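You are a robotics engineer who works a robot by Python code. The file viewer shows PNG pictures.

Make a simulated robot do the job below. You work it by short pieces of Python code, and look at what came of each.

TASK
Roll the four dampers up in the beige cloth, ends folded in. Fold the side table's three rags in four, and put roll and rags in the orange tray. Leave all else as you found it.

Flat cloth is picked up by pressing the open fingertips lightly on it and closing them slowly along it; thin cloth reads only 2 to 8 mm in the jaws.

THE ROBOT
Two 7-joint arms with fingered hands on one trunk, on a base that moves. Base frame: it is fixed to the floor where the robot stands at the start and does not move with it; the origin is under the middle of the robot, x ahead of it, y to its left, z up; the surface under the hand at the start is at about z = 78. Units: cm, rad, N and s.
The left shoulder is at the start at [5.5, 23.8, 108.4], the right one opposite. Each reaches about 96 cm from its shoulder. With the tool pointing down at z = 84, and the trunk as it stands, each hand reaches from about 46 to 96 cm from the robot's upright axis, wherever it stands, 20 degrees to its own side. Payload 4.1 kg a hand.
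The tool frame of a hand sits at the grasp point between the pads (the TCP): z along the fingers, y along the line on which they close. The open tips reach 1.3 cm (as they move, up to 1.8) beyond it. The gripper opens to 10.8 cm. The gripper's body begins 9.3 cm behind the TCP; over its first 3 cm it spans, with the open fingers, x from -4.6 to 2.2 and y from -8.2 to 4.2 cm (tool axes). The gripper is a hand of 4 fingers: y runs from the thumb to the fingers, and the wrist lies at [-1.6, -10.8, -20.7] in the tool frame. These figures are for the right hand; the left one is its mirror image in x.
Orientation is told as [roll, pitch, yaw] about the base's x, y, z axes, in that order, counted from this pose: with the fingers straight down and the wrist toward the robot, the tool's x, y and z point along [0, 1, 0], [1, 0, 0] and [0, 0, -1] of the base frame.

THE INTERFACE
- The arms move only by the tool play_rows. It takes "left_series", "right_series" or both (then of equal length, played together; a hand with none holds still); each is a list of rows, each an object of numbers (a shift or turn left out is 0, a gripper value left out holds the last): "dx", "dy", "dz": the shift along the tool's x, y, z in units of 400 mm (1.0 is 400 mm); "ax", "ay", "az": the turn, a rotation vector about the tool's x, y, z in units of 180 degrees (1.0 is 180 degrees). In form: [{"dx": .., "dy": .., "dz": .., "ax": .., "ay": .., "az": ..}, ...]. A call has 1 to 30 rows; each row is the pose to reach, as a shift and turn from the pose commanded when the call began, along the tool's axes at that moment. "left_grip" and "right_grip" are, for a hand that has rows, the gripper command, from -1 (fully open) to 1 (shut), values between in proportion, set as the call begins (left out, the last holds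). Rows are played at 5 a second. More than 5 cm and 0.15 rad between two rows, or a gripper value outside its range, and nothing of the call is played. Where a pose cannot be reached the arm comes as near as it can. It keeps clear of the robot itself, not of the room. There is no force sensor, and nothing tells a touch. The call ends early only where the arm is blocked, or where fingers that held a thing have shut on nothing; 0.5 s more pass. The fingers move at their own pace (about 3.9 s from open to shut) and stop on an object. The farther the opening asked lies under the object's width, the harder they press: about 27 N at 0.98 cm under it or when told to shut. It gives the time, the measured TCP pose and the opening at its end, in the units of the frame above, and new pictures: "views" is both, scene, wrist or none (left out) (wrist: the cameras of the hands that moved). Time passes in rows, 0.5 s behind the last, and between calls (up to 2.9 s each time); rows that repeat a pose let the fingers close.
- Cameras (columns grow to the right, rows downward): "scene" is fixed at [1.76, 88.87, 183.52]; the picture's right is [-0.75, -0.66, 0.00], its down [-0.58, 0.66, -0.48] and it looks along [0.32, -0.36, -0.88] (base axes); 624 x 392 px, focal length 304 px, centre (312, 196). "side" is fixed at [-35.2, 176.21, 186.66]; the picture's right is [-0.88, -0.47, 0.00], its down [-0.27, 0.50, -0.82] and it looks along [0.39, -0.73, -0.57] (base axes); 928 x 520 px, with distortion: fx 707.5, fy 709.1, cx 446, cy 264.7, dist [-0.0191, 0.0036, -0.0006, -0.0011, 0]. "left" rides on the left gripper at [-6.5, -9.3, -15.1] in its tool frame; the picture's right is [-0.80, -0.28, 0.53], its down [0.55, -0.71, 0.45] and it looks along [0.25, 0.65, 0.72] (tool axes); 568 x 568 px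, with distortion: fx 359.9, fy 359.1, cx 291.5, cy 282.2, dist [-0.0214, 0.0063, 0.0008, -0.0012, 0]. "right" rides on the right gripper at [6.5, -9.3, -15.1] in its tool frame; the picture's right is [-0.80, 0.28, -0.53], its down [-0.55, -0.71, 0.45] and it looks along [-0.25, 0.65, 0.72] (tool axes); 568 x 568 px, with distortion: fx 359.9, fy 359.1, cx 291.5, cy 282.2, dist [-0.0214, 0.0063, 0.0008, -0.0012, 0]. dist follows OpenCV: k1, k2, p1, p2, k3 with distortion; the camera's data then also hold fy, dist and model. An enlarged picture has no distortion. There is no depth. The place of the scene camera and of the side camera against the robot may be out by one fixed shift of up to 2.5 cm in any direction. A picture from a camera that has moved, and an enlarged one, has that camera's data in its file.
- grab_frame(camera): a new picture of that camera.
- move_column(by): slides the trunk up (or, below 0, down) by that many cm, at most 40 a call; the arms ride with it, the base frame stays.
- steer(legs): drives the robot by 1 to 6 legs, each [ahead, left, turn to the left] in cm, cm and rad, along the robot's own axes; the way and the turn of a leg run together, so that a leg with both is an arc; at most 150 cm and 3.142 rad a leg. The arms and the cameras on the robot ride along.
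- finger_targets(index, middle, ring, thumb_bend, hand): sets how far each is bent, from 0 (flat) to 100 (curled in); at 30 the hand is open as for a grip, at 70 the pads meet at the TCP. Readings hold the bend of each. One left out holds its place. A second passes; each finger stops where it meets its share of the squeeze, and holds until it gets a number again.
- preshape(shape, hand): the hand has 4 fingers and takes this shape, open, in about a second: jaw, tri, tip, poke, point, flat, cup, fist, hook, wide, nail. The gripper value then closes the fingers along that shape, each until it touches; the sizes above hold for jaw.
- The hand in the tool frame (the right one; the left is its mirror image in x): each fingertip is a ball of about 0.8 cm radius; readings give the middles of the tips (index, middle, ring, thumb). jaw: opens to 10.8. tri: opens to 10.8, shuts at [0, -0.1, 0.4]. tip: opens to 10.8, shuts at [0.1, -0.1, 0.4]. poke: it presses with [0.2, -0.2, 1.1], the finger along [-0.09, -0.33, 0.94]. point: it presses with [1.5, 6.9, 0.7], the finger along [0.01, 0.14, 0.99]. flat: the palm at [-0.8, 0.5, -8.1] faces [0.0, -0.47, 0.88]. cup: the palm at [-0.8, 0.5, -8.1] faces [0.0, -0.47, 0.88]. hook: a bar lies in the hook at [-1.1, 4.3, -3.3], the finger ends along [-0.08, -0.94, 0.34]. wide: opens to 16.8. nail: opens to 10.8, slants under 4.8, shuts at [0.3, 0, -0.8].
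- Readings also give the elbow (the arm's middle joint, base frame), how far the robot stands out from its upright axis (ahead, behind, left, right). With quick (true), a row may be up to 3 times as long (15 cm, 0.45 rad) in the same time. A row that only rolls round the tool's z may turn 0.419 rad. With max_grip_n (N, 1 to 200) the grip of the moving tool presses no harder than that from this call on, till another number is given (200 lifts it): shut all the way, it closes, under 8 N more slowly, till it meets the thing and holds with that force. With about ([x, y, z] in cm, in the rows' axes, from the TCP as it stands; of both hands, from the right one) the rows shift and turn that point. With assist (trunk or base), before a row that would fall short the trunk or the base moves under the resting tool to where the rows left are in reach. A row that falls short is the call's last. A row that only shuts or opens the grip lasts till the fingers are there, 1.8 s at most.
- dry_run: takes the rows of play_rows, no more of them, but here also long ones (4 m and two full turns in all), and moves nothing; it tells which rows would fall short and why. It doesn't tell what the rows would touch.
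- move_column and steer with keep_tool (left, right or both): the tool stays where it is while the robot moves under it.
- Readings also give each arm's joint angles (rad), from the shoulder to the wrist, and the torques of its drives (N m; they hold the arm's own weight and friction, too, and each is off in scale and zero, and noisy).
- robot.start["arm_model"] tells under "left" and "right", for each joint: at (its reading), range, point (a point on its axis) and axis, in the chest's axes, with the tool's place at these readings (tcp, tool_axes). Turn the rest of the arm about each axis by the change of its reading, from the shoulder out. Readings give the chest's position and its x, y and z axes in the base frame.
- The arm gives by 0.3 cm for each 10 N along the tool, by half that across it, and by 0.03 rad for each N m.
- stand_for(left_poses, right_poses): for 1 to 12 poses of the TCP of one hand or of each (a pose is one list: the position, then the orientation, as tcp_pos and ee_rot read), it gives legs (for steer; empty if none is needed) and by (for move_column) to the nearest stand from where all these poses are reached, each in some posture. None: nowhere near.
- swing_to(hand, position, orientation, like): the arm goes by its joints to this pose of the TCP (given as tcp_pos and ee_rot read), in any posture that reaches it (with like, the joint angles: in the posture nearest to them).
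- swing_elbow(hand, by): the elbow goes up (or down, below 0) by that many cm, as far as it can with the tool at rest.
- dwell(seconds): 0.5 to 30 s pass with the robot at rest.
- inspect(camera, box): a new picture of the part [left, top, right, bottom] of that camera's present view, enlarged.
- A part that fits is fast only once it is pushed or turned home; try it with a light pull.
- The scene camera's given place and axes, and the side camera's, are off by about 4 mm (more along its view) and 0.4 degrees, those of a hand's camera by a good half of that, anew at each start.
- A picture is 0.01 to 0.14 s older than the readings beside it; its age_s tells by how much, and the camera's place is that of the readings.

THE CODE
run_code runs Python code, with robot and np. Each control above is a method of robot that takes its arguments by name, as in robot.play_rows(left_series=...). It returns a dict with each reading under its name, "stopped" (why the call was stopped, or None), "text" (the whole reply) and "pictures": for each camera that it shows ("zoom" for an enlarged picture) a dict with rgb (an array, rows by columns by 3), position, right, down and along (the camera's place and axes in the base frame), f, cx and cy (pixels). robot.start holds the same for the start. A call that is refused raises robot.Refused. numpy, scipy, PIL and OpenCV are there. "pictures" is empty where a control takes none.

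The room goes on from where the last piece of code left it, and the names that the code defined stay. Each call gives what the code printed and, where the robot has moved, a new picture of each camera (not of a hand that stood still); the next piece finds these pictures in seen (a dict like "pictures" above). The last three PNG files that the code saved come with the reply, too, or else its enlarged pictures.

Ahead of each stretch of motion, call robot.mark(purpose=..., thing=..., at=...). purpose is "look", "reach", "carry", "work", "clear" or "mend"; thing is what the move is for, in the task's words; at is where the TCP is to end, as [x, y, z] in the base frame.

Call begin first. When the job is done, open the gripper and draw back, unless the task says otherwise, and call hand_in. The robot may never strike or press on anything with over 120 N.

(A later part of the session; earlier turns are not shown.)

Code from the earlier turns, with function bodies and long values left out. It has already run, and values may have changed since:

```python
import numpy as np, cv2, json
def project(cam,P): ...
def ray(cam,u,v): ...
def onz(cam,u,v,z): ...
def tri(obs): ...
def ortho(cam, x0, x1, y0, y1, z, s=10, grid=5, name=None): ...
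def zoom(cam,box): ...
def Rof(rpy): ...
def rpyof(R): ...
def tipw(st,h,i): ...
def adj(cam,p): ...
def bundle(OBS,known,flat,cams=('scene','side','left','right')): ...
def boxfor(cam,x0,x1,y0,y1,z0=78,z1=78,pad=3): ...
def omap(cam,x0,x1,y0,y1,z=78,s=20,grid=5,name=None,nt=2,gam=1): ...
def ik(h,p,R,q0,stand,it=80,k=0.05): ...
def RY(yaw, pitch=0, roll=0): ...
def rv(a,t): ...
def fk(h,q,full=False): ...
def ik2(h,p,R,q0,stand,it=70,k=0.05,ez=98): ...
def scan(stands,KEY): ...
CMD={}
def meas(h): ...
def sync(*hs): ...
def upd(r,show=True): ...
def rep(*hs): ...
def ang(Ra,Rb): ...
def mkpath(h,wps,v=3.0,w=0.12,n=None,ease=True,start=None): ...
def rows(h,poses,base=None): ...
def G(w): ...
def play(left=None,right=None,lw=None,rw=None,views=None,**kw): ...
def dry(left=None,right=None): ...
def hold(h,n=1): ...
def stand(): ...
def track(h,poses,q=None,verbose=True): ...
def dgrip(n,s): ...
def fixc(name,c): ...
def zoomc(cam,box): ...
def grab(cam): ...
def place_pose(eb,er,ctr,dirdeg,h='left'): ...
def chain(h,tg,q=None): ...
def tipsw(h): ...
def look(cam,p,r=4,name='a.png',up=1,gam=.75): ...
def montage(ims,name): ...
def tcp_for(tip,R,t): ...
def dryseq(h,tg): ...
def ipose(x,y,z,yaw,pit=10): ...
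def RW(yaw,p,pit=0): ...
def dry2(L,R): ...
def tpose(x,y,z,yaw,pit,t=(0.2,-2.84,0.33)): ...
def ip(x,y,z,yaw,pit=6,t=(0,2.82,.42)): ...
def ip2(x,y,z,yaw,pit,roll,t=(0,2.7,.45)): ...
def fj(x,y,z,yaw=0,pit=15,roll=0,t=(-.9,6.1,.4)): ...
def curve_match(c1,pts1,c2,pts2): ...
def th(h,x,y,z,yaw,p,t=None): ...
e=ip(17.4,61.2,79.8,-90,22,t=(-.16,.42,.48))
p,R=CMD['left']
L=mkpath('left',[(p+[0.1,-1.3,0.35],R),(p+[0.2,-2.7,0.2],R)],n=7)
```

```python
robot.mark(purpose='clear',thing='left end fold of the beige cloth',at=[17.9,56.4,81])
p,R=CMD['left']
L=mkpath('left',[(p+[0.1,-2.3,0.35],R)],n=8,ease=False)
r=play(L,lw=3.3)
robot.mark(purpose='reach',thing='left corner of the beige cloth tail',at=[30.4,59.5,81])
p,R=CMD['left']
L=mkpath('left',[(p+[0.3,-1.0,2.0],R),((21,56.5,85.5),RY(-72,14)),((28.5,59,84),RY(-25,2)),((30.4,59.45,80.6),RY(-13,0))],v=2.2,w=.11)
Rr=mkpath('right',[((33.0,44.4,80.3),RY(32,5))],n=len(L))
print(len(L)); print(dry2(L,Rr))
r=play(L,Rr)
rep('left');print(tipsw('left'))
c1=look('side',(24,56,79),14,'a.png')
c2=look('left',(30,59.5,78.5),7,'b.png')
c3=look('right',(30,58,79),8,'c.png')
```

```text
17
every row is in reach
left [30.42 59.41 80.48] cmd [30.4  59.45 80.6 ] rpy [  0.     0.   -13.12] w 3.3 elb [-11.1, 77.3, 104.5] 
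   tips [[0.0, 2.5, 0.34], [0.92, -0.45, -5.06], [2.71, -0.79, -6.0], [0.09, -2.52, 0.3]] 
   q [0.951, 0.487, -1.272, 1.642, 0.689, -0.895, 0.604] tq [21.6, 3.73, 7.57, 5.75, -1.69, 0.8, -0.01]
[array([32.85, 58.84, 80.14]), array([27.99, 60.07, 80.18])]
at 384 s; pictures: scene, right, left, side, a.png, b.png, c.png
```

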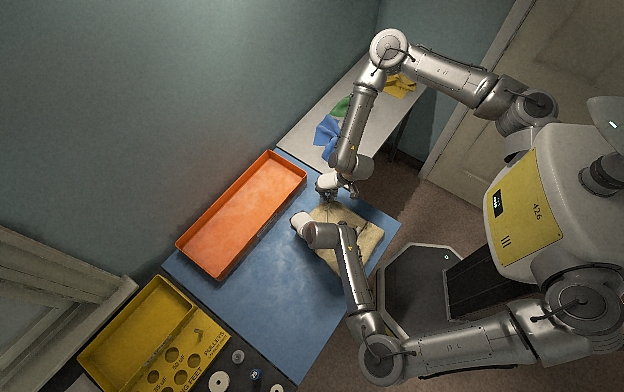

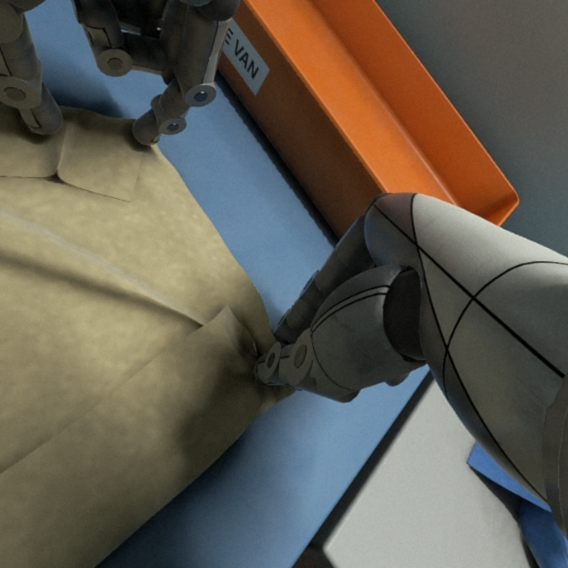

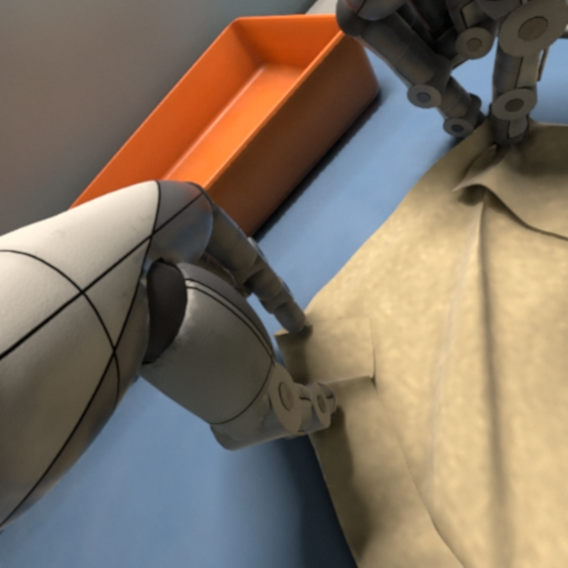

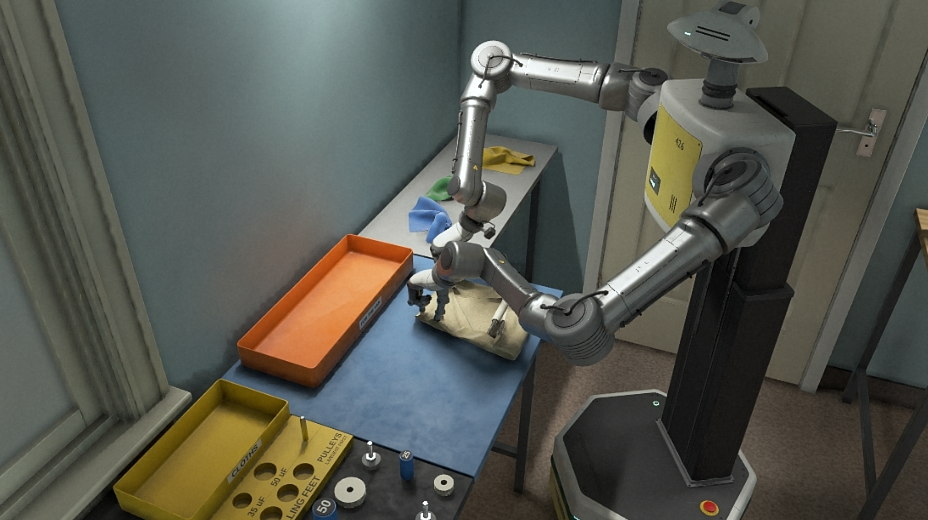

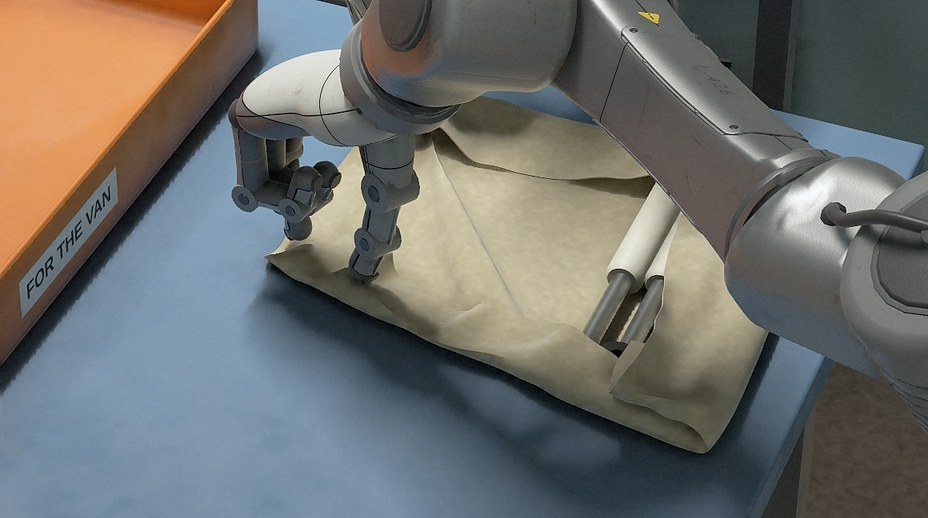

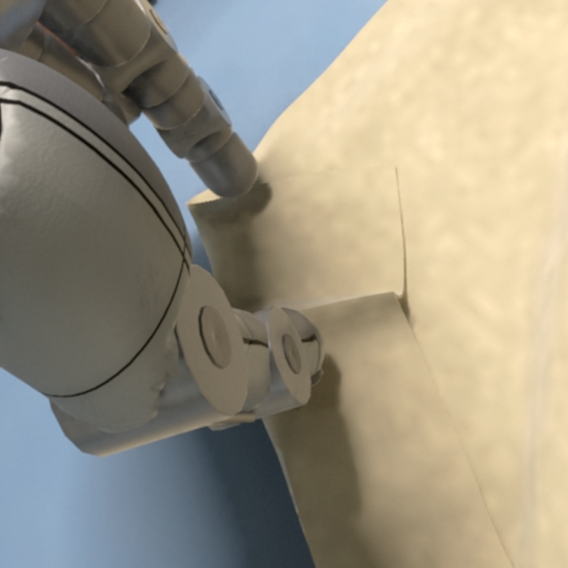

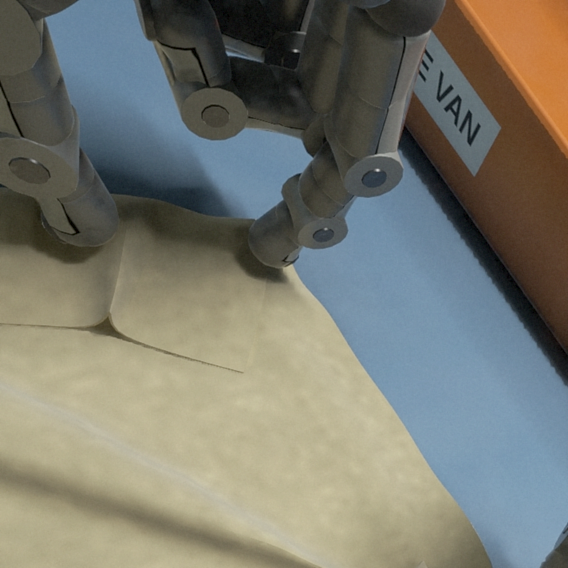

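```python
R=RY(-13,0);p0=np.array([30.25,59.45,78.9])
r=play(mkpath('left',[(p0,R)],n=4))
robot.mark(purpose='work',thing='tail of the beige cloth, wrapped round the dampers',at=[29.1,59.7,78.9])
p1=p0-1.2*R[:,1]
r=play(mkpath('left',[(p1,R)],n=9,ease=False)+[(p1,R)],lw=0,max_grip_n=7)
rep('left');print(tipsw('left'))
c1=look('side',(29,58,79),8,'a.png')
c2=look('left',(29,59.5,78.5),6,'b.png')
c3=look('right',(29,58,79),7,'c.png')
```

```text
left [29.29 59.58 79.44] cmd [29.08 59.72 78.9 ] rpy [  0.11  -0.17 -13.18] w 0.0 elb [-12.1, 77.7, 104.0] 
   tips [[-0.22, 0.68, 0.51], [0.88, -0.42, -5.63], [2.72, -0.8, -6.59], [-0.09, -0.9, 0.31]] 
   q [0.929, 0.504, -1.288, 1.658, 0.661, -0.873, 0.616] tq [14.71, 3.85, 2.77, 1.7, 0.18, -1.17, -0.11]
[array([29.9 , 59.21, 78.93]), array([28.39, 59.7 , 79.13])]
at 388 s; pictures: scene, left, side, a.png, b.png, c.png
```

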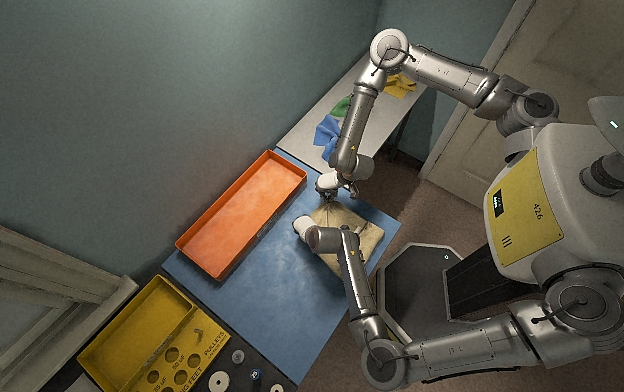

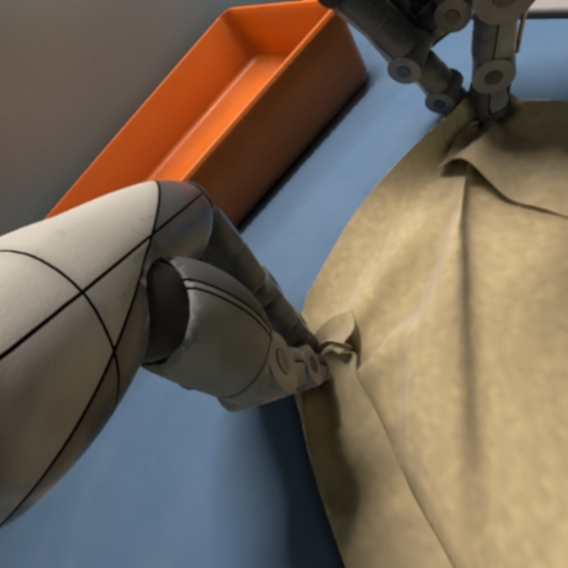

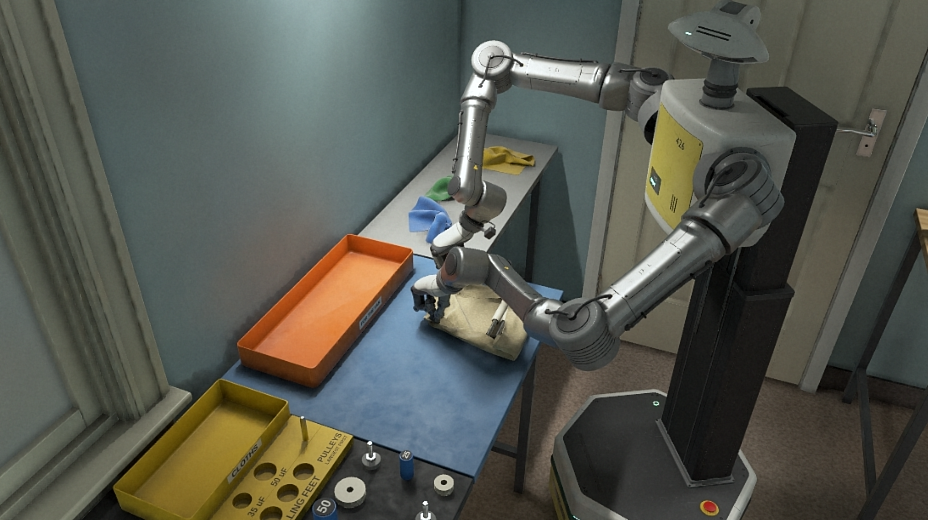

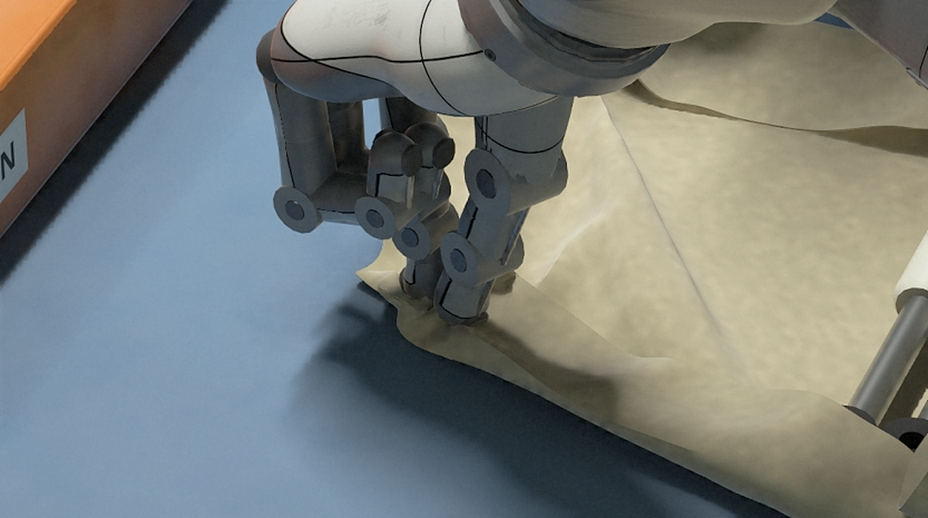

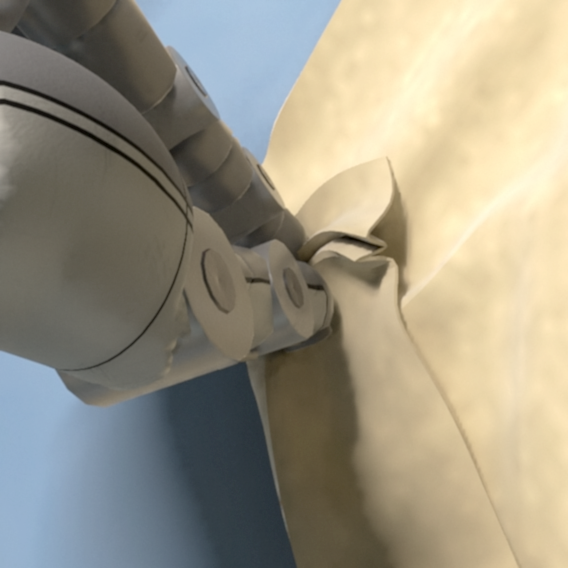

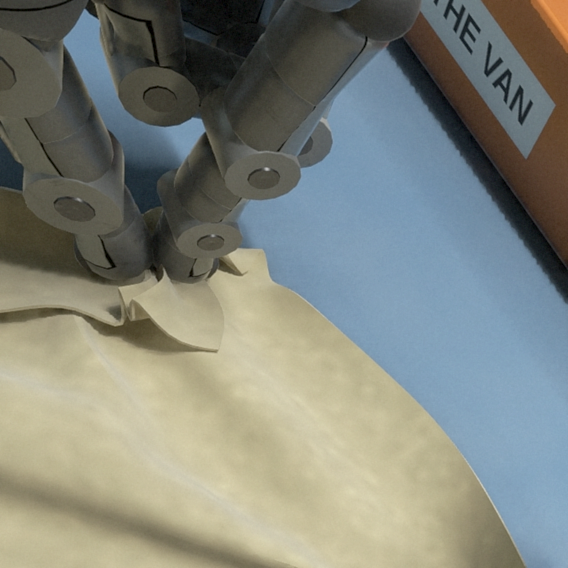

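```python
pl,Rl=CMD['left'];pr,Rr_=CMD['right']
L=[(pl,Rl)]+mkpath('left',[((28.9,59.7,81),Rl),((27.2,59.7,84.5),RW(-15,-6))],n=7)
Rr=hold('right',1)+mkpath('right',[((32.9,44.5,81.5),RY(31,4)),((31.4,44.7,85.5),RW(30,-4))],n=7)
r=play(L,Rr,max_grip_n=20)
rep('left')
c1=look('side',(24,56,81),14,'a.png')
c2=look('left',(27,57,82),9,'b.png')
c3=look('right',(27,57,82),9,'c.png')
```

```text
left [27.2  59.62 84.55] cmd [27.2 59.7 84.5] rpy [  1.2   -6.02 -15.13] w 0.0 elb [-15.3, 80.2, 104.6] 
   tips [[-0.14, 0.52, 0.5], [0.91, -0.21, -6.27], [2.7, -0.48, -7.1], [-0.13, -0.76, 0.45]] 
   q [0.899, 0.607, -1.236, 1.855, 0.586, -0.89, 0.649] tq [18.17, 4.86, 5.77, 3.05, -0.88, 0.56, 0.03]
at 391 s; pictures: scene, right, left, side, a.png, b.png, c.png
```

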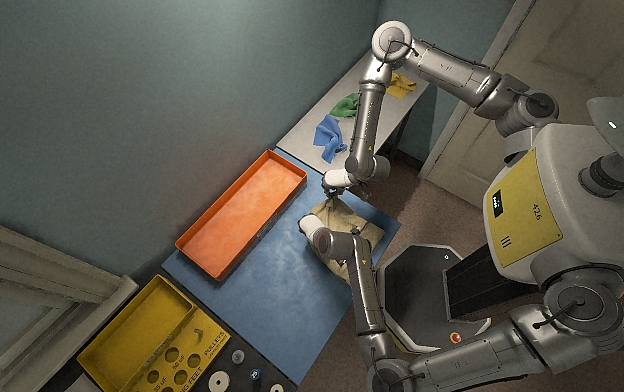

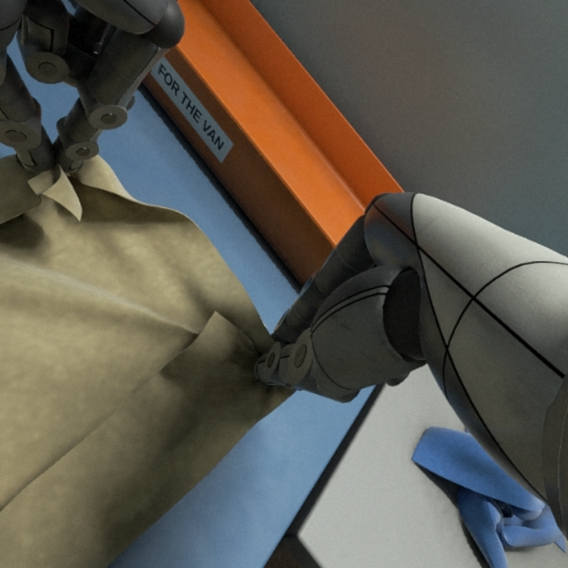

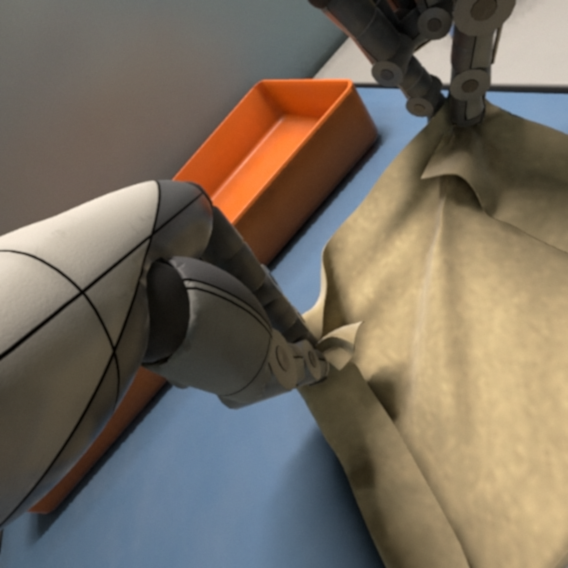

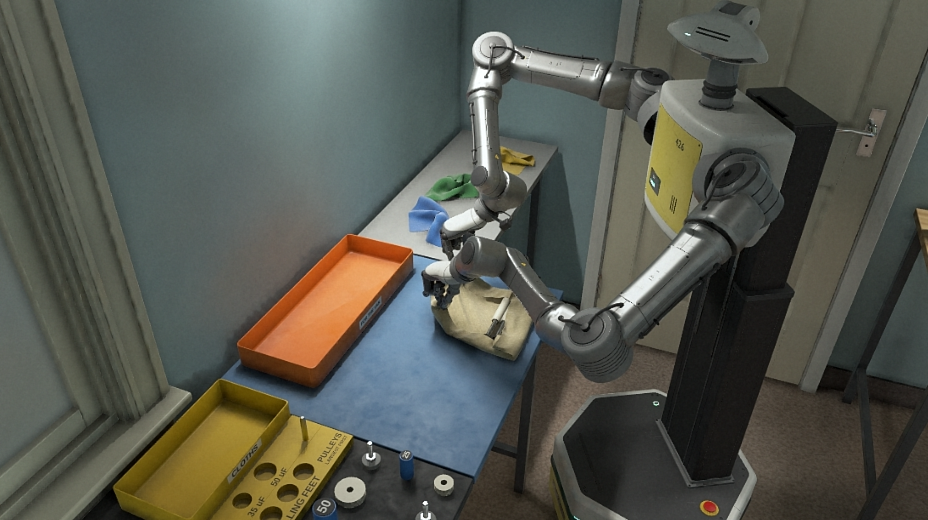

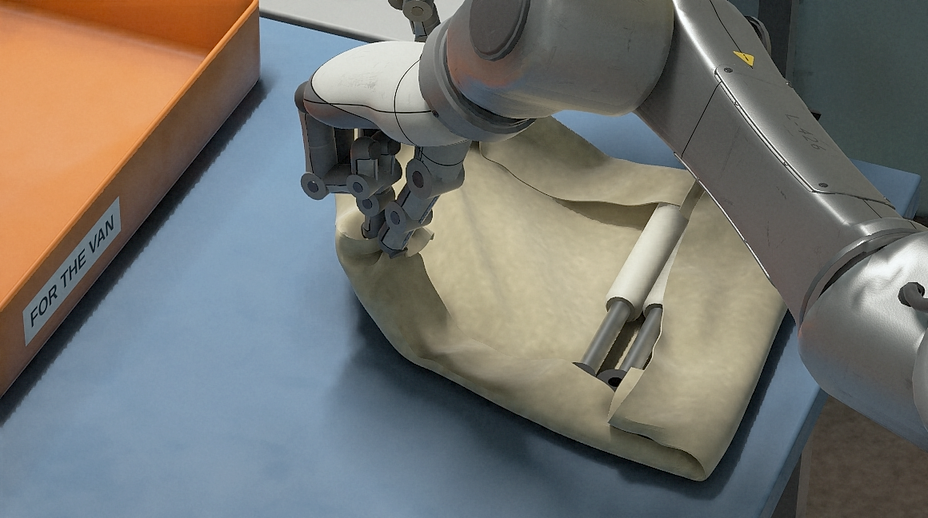

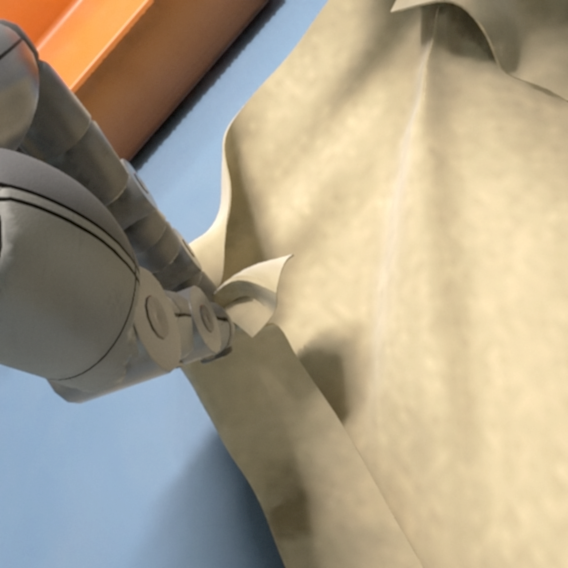

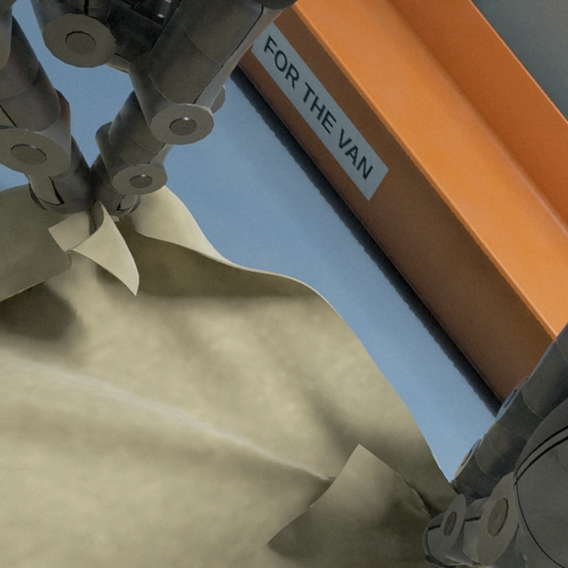

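```python
robot.mark(purpose='work',thing='tail of the beige cloth, wrapped round the dampers',at=[5.3,58.6,81.2])
WL=[((23,59.5,89.0),RW(-17,-12)),((16.3,59.2,91.3),RW(-19,-18)),((11.5,59.0,90.0),RW(-20,-22))]
WR=[((26,43.9,91.0),RW(30,-10)),((18,43.0,93.4),RW(30,-17)),((12,42.5,92.0),RW(30,-22))]
WL2=[((8,58.8,87.3),RW(-20,-22)),((5.7,58.6,83.5),RW(-20,-22)),((5.0,58.5,81.0),RW(-20,-22))]
WR2=[((7.8,42.1,88.8),RW(30,-22)),((5.2,41.9,84.3),RW(30,-22)),((4.4,41.8,81.0),RW(30,-22))]
L=mkpath('left',WL+WL2,n=26);Rr=mkpath('right',WR+WR2,n=26)
print(dry2(L,Rr))
```

```text
right hand would fall short: row 20, 21, 22, 23, 24, 25, 26 (row 20: the arm would meet the robot's body; short by 1.8 cm and 0.0 rad; another posture of the arm reaches the last pose; with assist the robot looks for a place from which the rows are in reach)
at 391 s; pictures: scene, side
```

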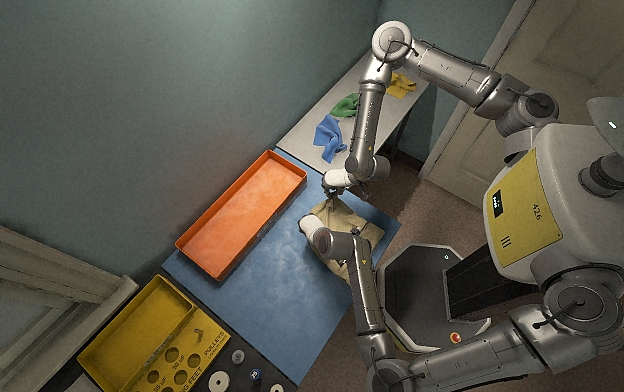

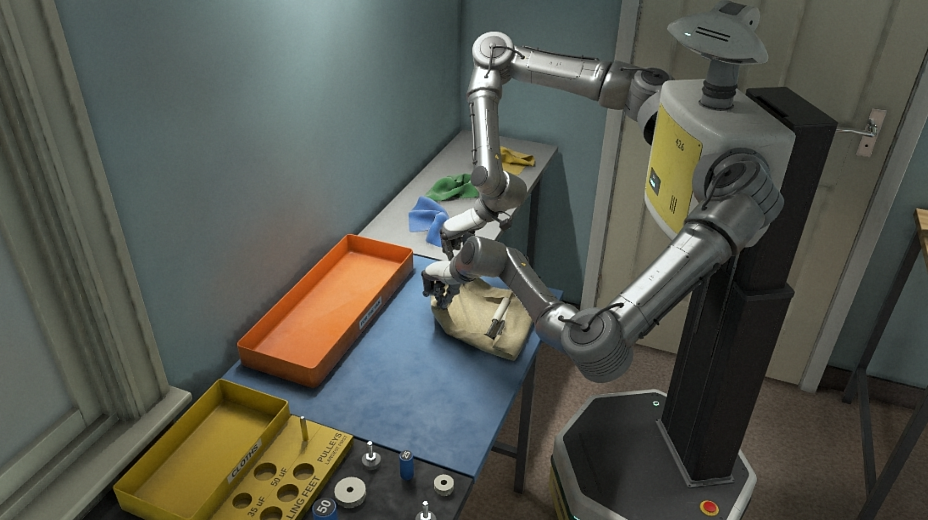

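```python
for yaw,pp in [(30,-10),(30,0),(40,-10),(45,0),(30,8)]:
    WR=[((26,43.9,91.0),RW(30,-6)),((18,43.0,93.4),RW(30,-8)),((12,42.5,92.0),RW((30+yaw)/2,pp))]
    WR2=[((7.8,42.1,88.8),RW(yaw,pp)),((5.2,41.9,84.3),RW(yaw,pp)),((4.4,41.8,81.0),RW(yaw,pp)),((1.9,41.6,80.5),RW(yaw,pp))]
    L=mkpath('left',WL+WL2+[((2.5,58.3,80.5),RW(-20,-22))],n=28);Rr=mkpath('right',WR+WR2,n=28)
    print(yaw,pp,dry2(L,Rr))
```

```text
30 -10 every row is in reach
30 0 every row is in reach
40 -10 every row is in reach
45 0 every row is in reach
30 8 every row is in reach
at 391 s; pictures: scene, side
```

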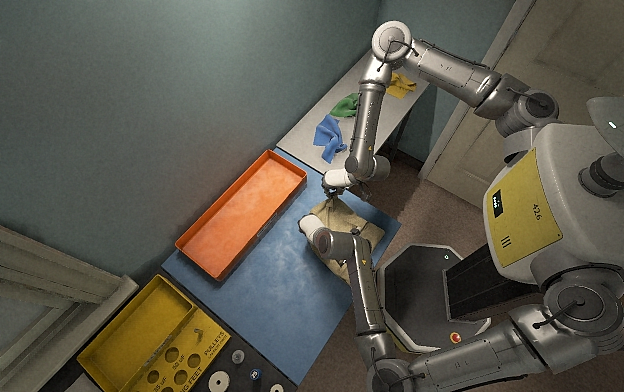

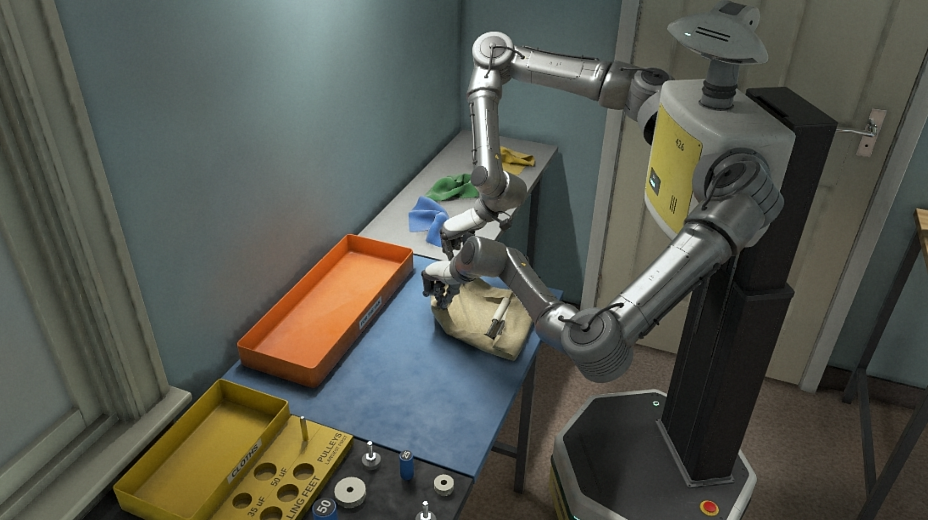

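```python
WR=[((26,43.9,91.0),RW(30,-6)),((18,43.0,93.2),RW(30,-8)),((12,42.5,91.8),RW(30,-10))]
WL=[((23,59.5,89.0),RW(-17,-12)),((16.3,59.2,91.2),RW(-19,-18)),((11.5,59.0,89.8),RW(-20,-22))]
L=mkpath('left',WL,n=16);Rr=mkpath('right',WR,n=16)
r=play(L,Rr)
rep('left');rep('right')
c1=look('side',(14,54,84),14,'a.png')
c2=look('left',(14,55,83),11,'b.png')
c3=look('right',(14,50,83),12,'c.png')
```

```text
left [11.52 58.96 89.75] cmd [11.5 59.  89.8] rpy [  7.91 -20.51 -21.6 ] w 0.0 elb [-33.4, 82.7, 102.3] 
   tips [[-0.21, 0.4, 0.39], [0.91, -0.21, -6.27], [2.7, -0.48, -7.1], [-0.12, -0.81, 0.4]] 
   q [0.517, 0.923, -1.147, 2.375, 0.131, -0.801, 0.686] tq [12.8, 6.22, 5.64, 7.08, -1.76, 0.91, 0.04]
right [12.   42.39 91.63] cmd [12.  42.5 91.8] rpy [-4.93 -8.77 30.31] w 0.0 elb [26.7, 35.9, 130.2] 
   tips [[0.15, 0.52, 0.45], [-0.91, -0.32, -6.38], [-2.69, -0.4, -7.14], [0.15, -0.81, 0.41]] 
   q [1.733, 0.38, -1.883, 2.423, -2.307, 1.766, -0.571] tq [18.59, 7.21, 7.22, 3.01, 0.54, 0.68, -0.26]
at 396 s; pictures: scene, right, left, side, a.png, b.png, c.png
```

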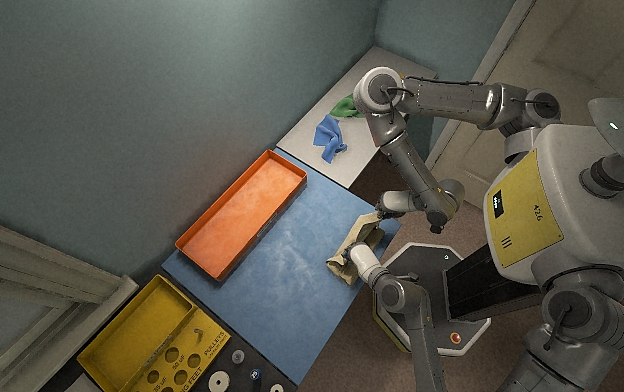

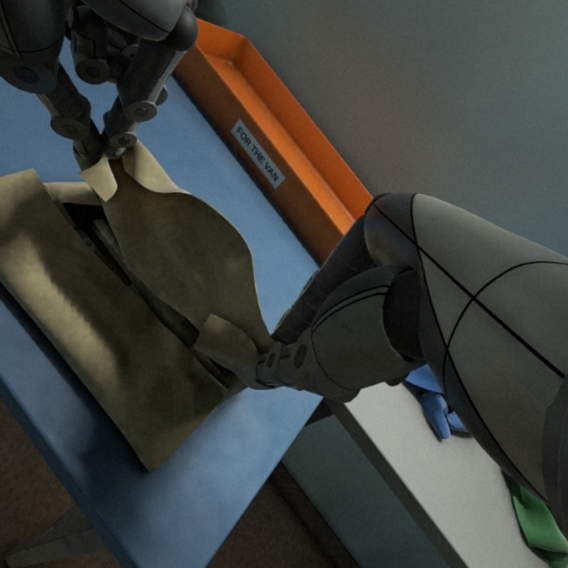

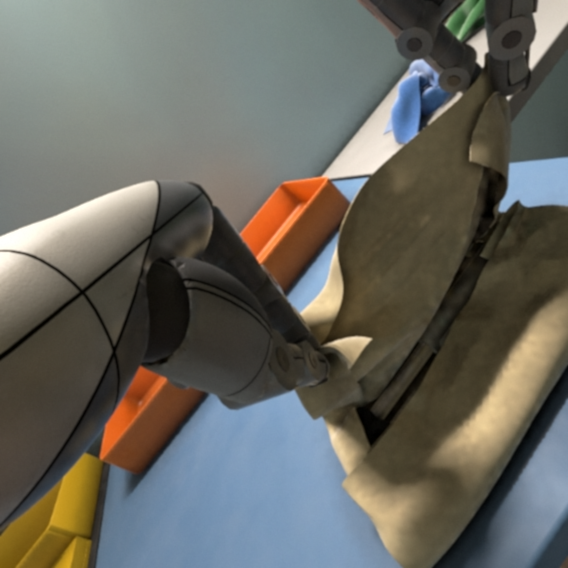

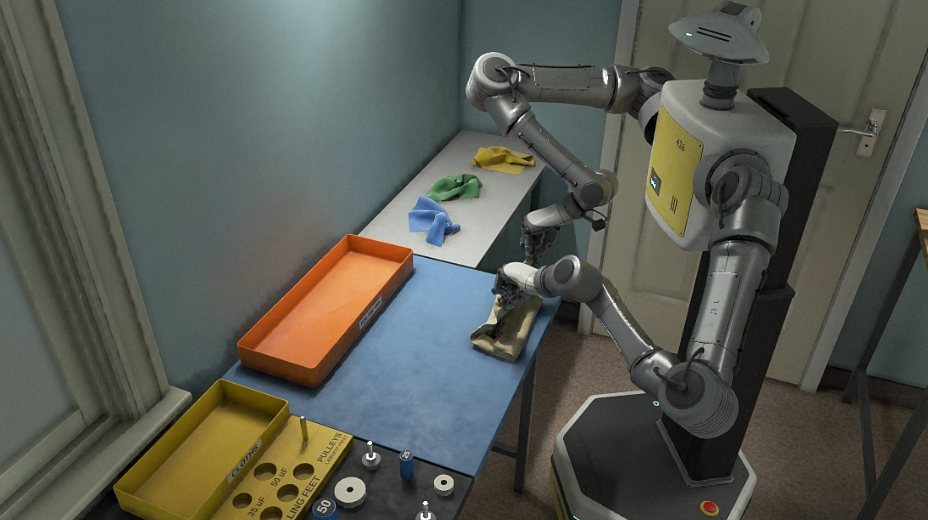

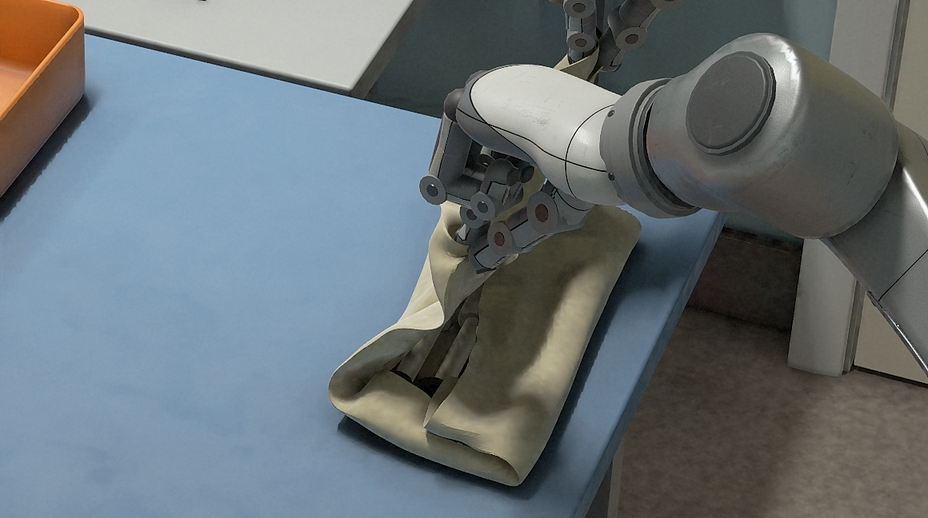

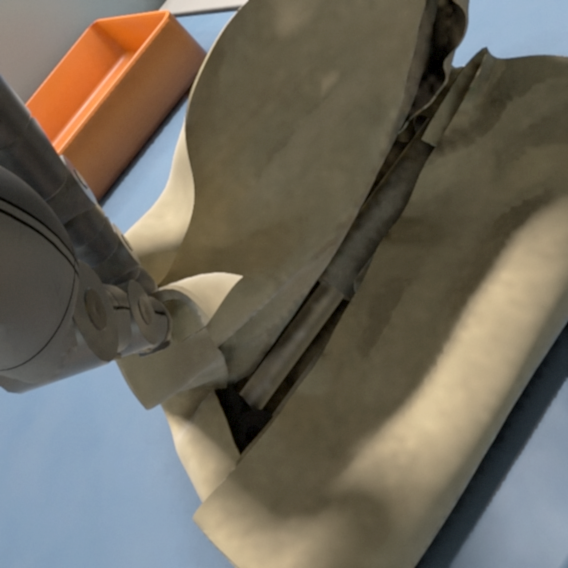

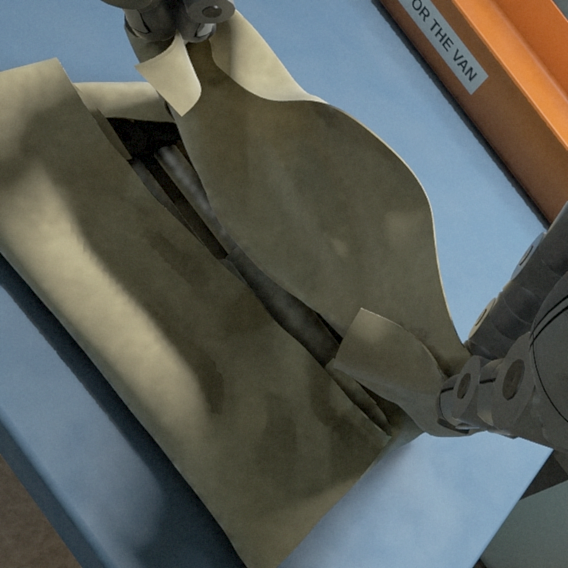

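```python
print(onz(c1,330,390,79.3),onz(c1,520,485,79.0),onz(c1,400,378,80.1),onz(c1,435,392,80.1))
WL=[((7.6,59.0,87.6),RW(-20,-22)),((4.8,59.0,84.0),RW(-20,-20))]
WR=[((7.8,42.1,88.8),RW(30,-10)),((5.2,41.9,84.3),RW(30,-10))]
L=mkpath('left',WL,n=11);Rr=mkpath('right',WR,n=11)
print(dry2(L,Rr))
r=play(L,Rr)
rep('left');rep('right')
c1=look('side',(11,54,81),14,'a.png')
c2=look('left',(10,55,80),11,'b.png')
c3=look('scene',(11,52,80),16,'c.png',up=2)
```

```text
[18.12 62.13 79.3 ] [ 6.22 63.89 79.  ] [14.86 60.31 80.1 ] [12.72 60.46 80.1 ]
every row is in reach
left [ 4.8  58.99 83.94] cmd [ 4.8 59.  84. ] rpy [  6.99 -18.68 -21.31] w 0.0 elb [-40.9, 80.5, 101.1] 
   tips [[-0.21, 0.4, 0.39], [0.91, -0.21, -6.27], [2.7, -0.48, -7.1], [-0.12, -0.81, 0.4]] 
   q [0.295, 0.988, -1.152, 2.372, -0.012, -0.686, 0.653] tq [9.69, 7.34, 4.7, 8.7, -1.58, 1.04, 0.04]
right [ 5.24 41.72 84.13] cmd [ 5.2 41.9 84.3] rpy [-4.93 -8.82 30.19] w 0.0 elb [19.0, 43.7, 121.9] 
   tips [[0.15, 0.52, 0.45], [-0.91, -0.32, -6.38], [-2.69, -0.4, -7.14], [0.15, -0.81, 0.41]] 
   q [1.628, 0.038, -2.018, 2.293, -2.316, 1.84, -0.325] tq [16.16, 6.38, 6.88, 4.51, 0.78, 0.79, -0.31]
at 399 s; pictures: scene, right, left, side, a.png, b.png, c.png
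```

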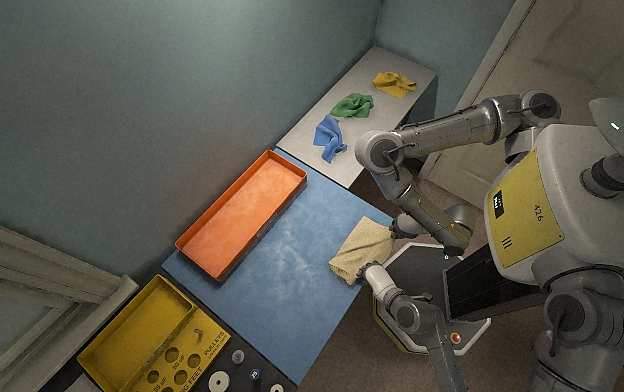

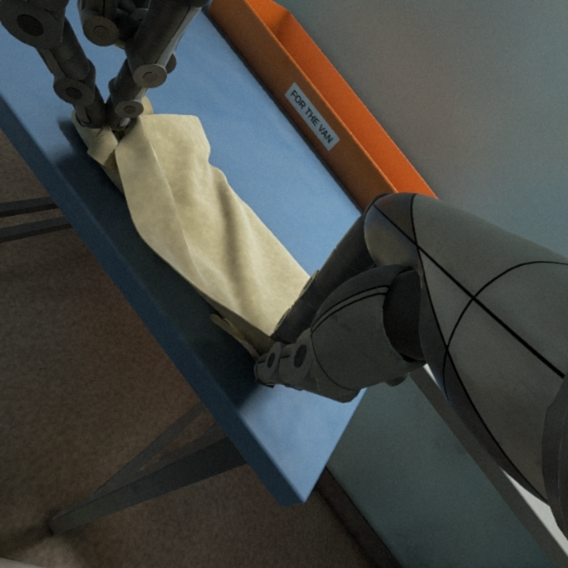

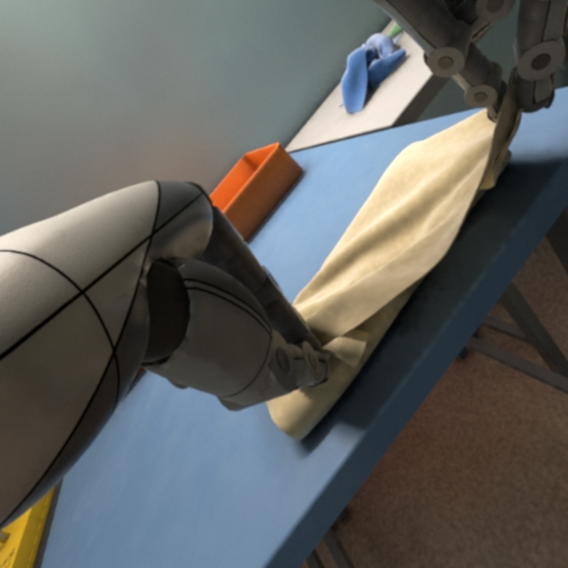

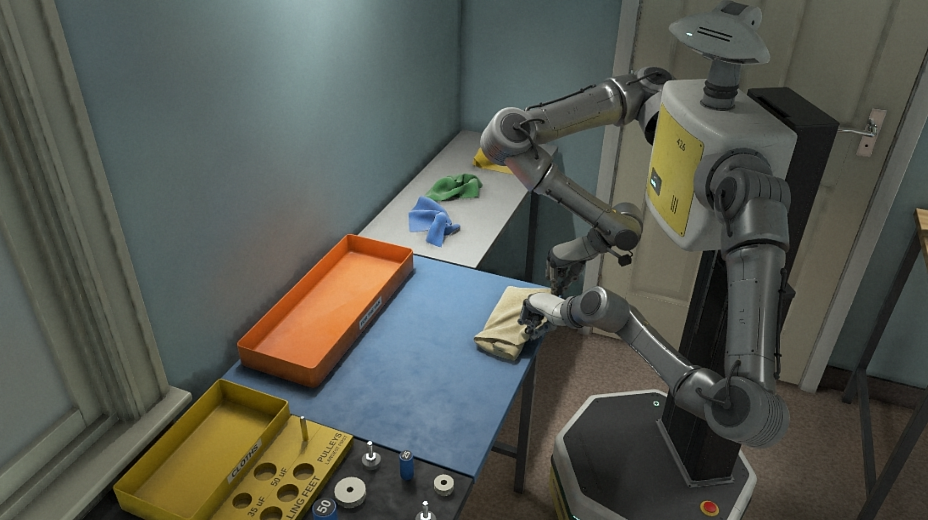

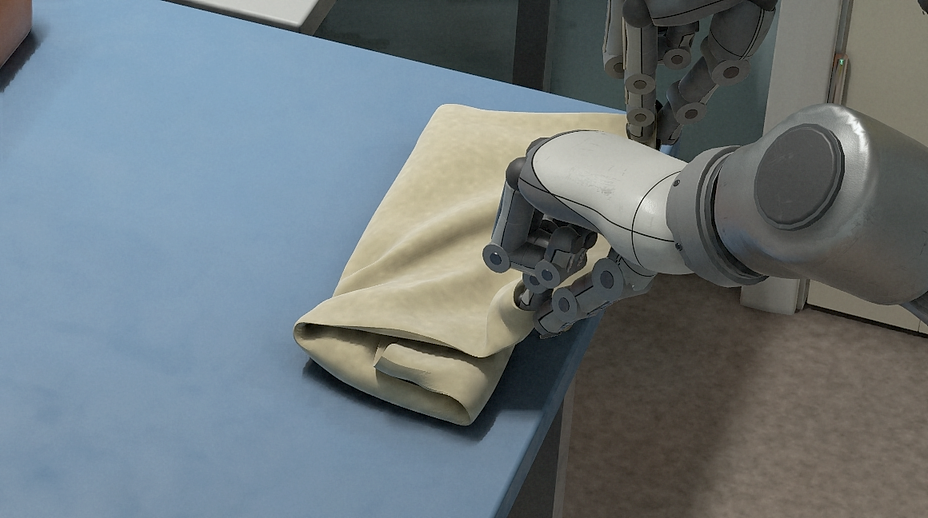

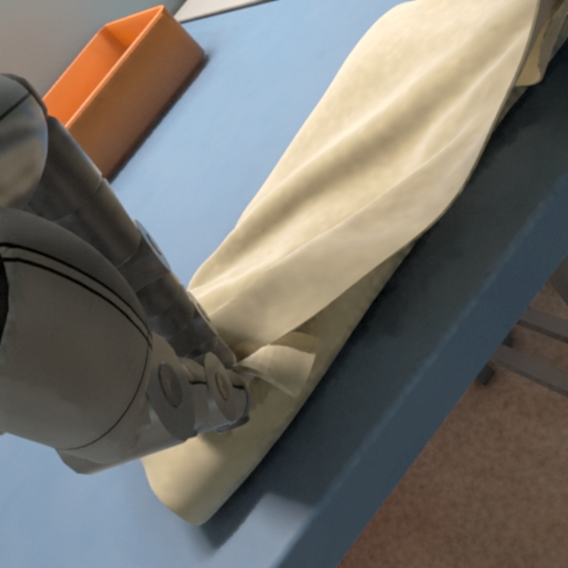

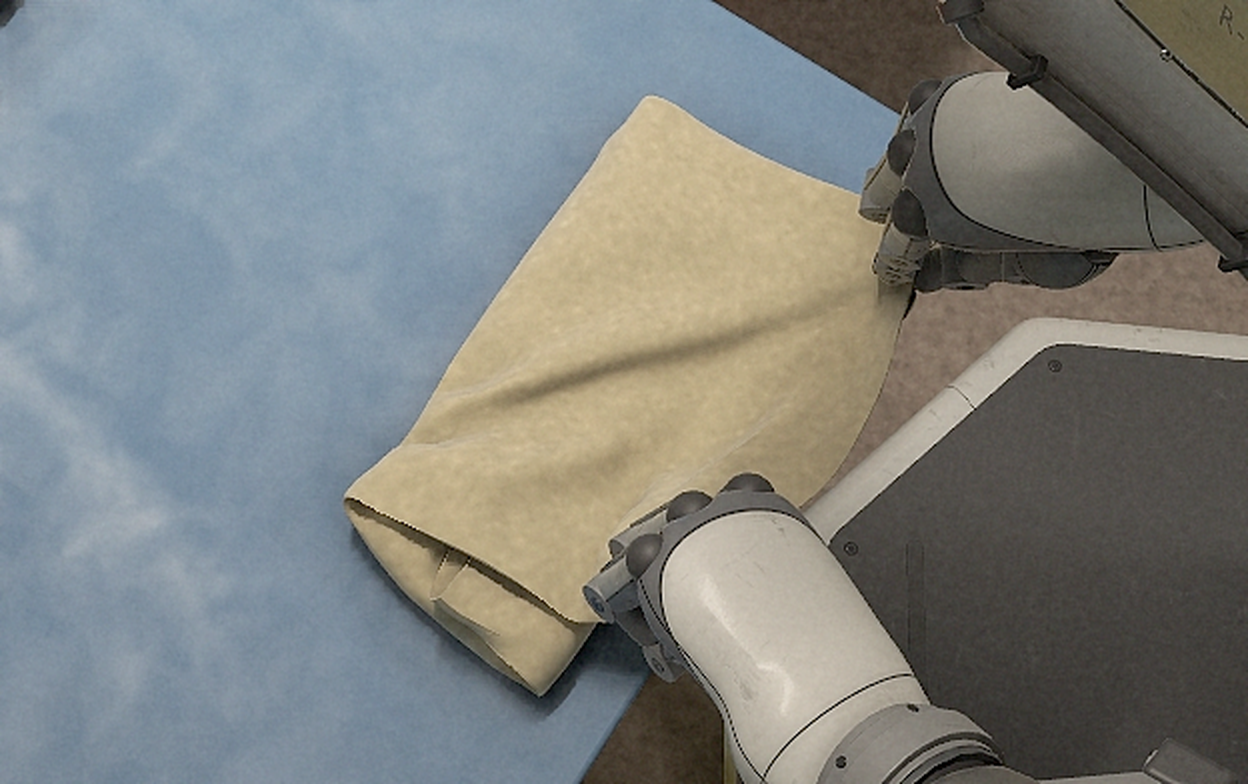

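```python
WL=[((3.2,59.1,81.8),RW(-20,-20)),((2.5,59.2,80.2),RW(-20,-20))]
WR=[((4.7,41.8,82.3),RW(30,-10)),((4.6,41.7,80.4),RW(30,-10))]
L=mkpath('left',WL,n=7);Rr=mkpath('right',WR,n=7)
print(dry2(L,Rr))
r=play(L,Rr)
rep('left');rep('right')
c1=look('side',(10,54,80),14,'a.png')
c2=look('left',(6,55,80),11,'b.png')
c3=look('right',(6,52,80),12,'c.png')
```

```text
every row is in reach
left [ 2.47 59.14 80.19] cmd [ 2.5 59.2 80.2] rpy [  6.99 -18.68 -21.31] w 0.0 elb [-43.9, 78.8, 100.2] 
   tips [[-0.21, 0.4, 0.39], [0.91, -0.21, -6.27], [2.7, -0.48, -7.1], [-0.12, -0.81, 0.4]] 
   q [0.188, 0.99, -1.143, 2.302, -0.106, -0.579, 0.649] tq [7.97, 8.4, 3.98, 8.64, -1.38, 0.84, 0.04]
right [ 4.69 41.49 80.21] cmd [ 4.6 41.7 80.4] rpy [-4.87 -8.82 30.31] w 0.0 elb [18.0, 43.9, 118.5] 
   tips [[0.15, 0.52, 0.45], [-0.91, -0.32, -6.38], [-2.69, -0.4, -7.14], [0.15, -0.81, 0.41]] 
   q [1.553, -0.014, -2.096, 2.215, -2.379, 1.827, -0.311] tq [15.86, 5.64, 6.6, 4.6, 0.77, 0.72, -0.27]
at 401 s; pictures: scene, right, left, side, a.png, b.png, c.png
```

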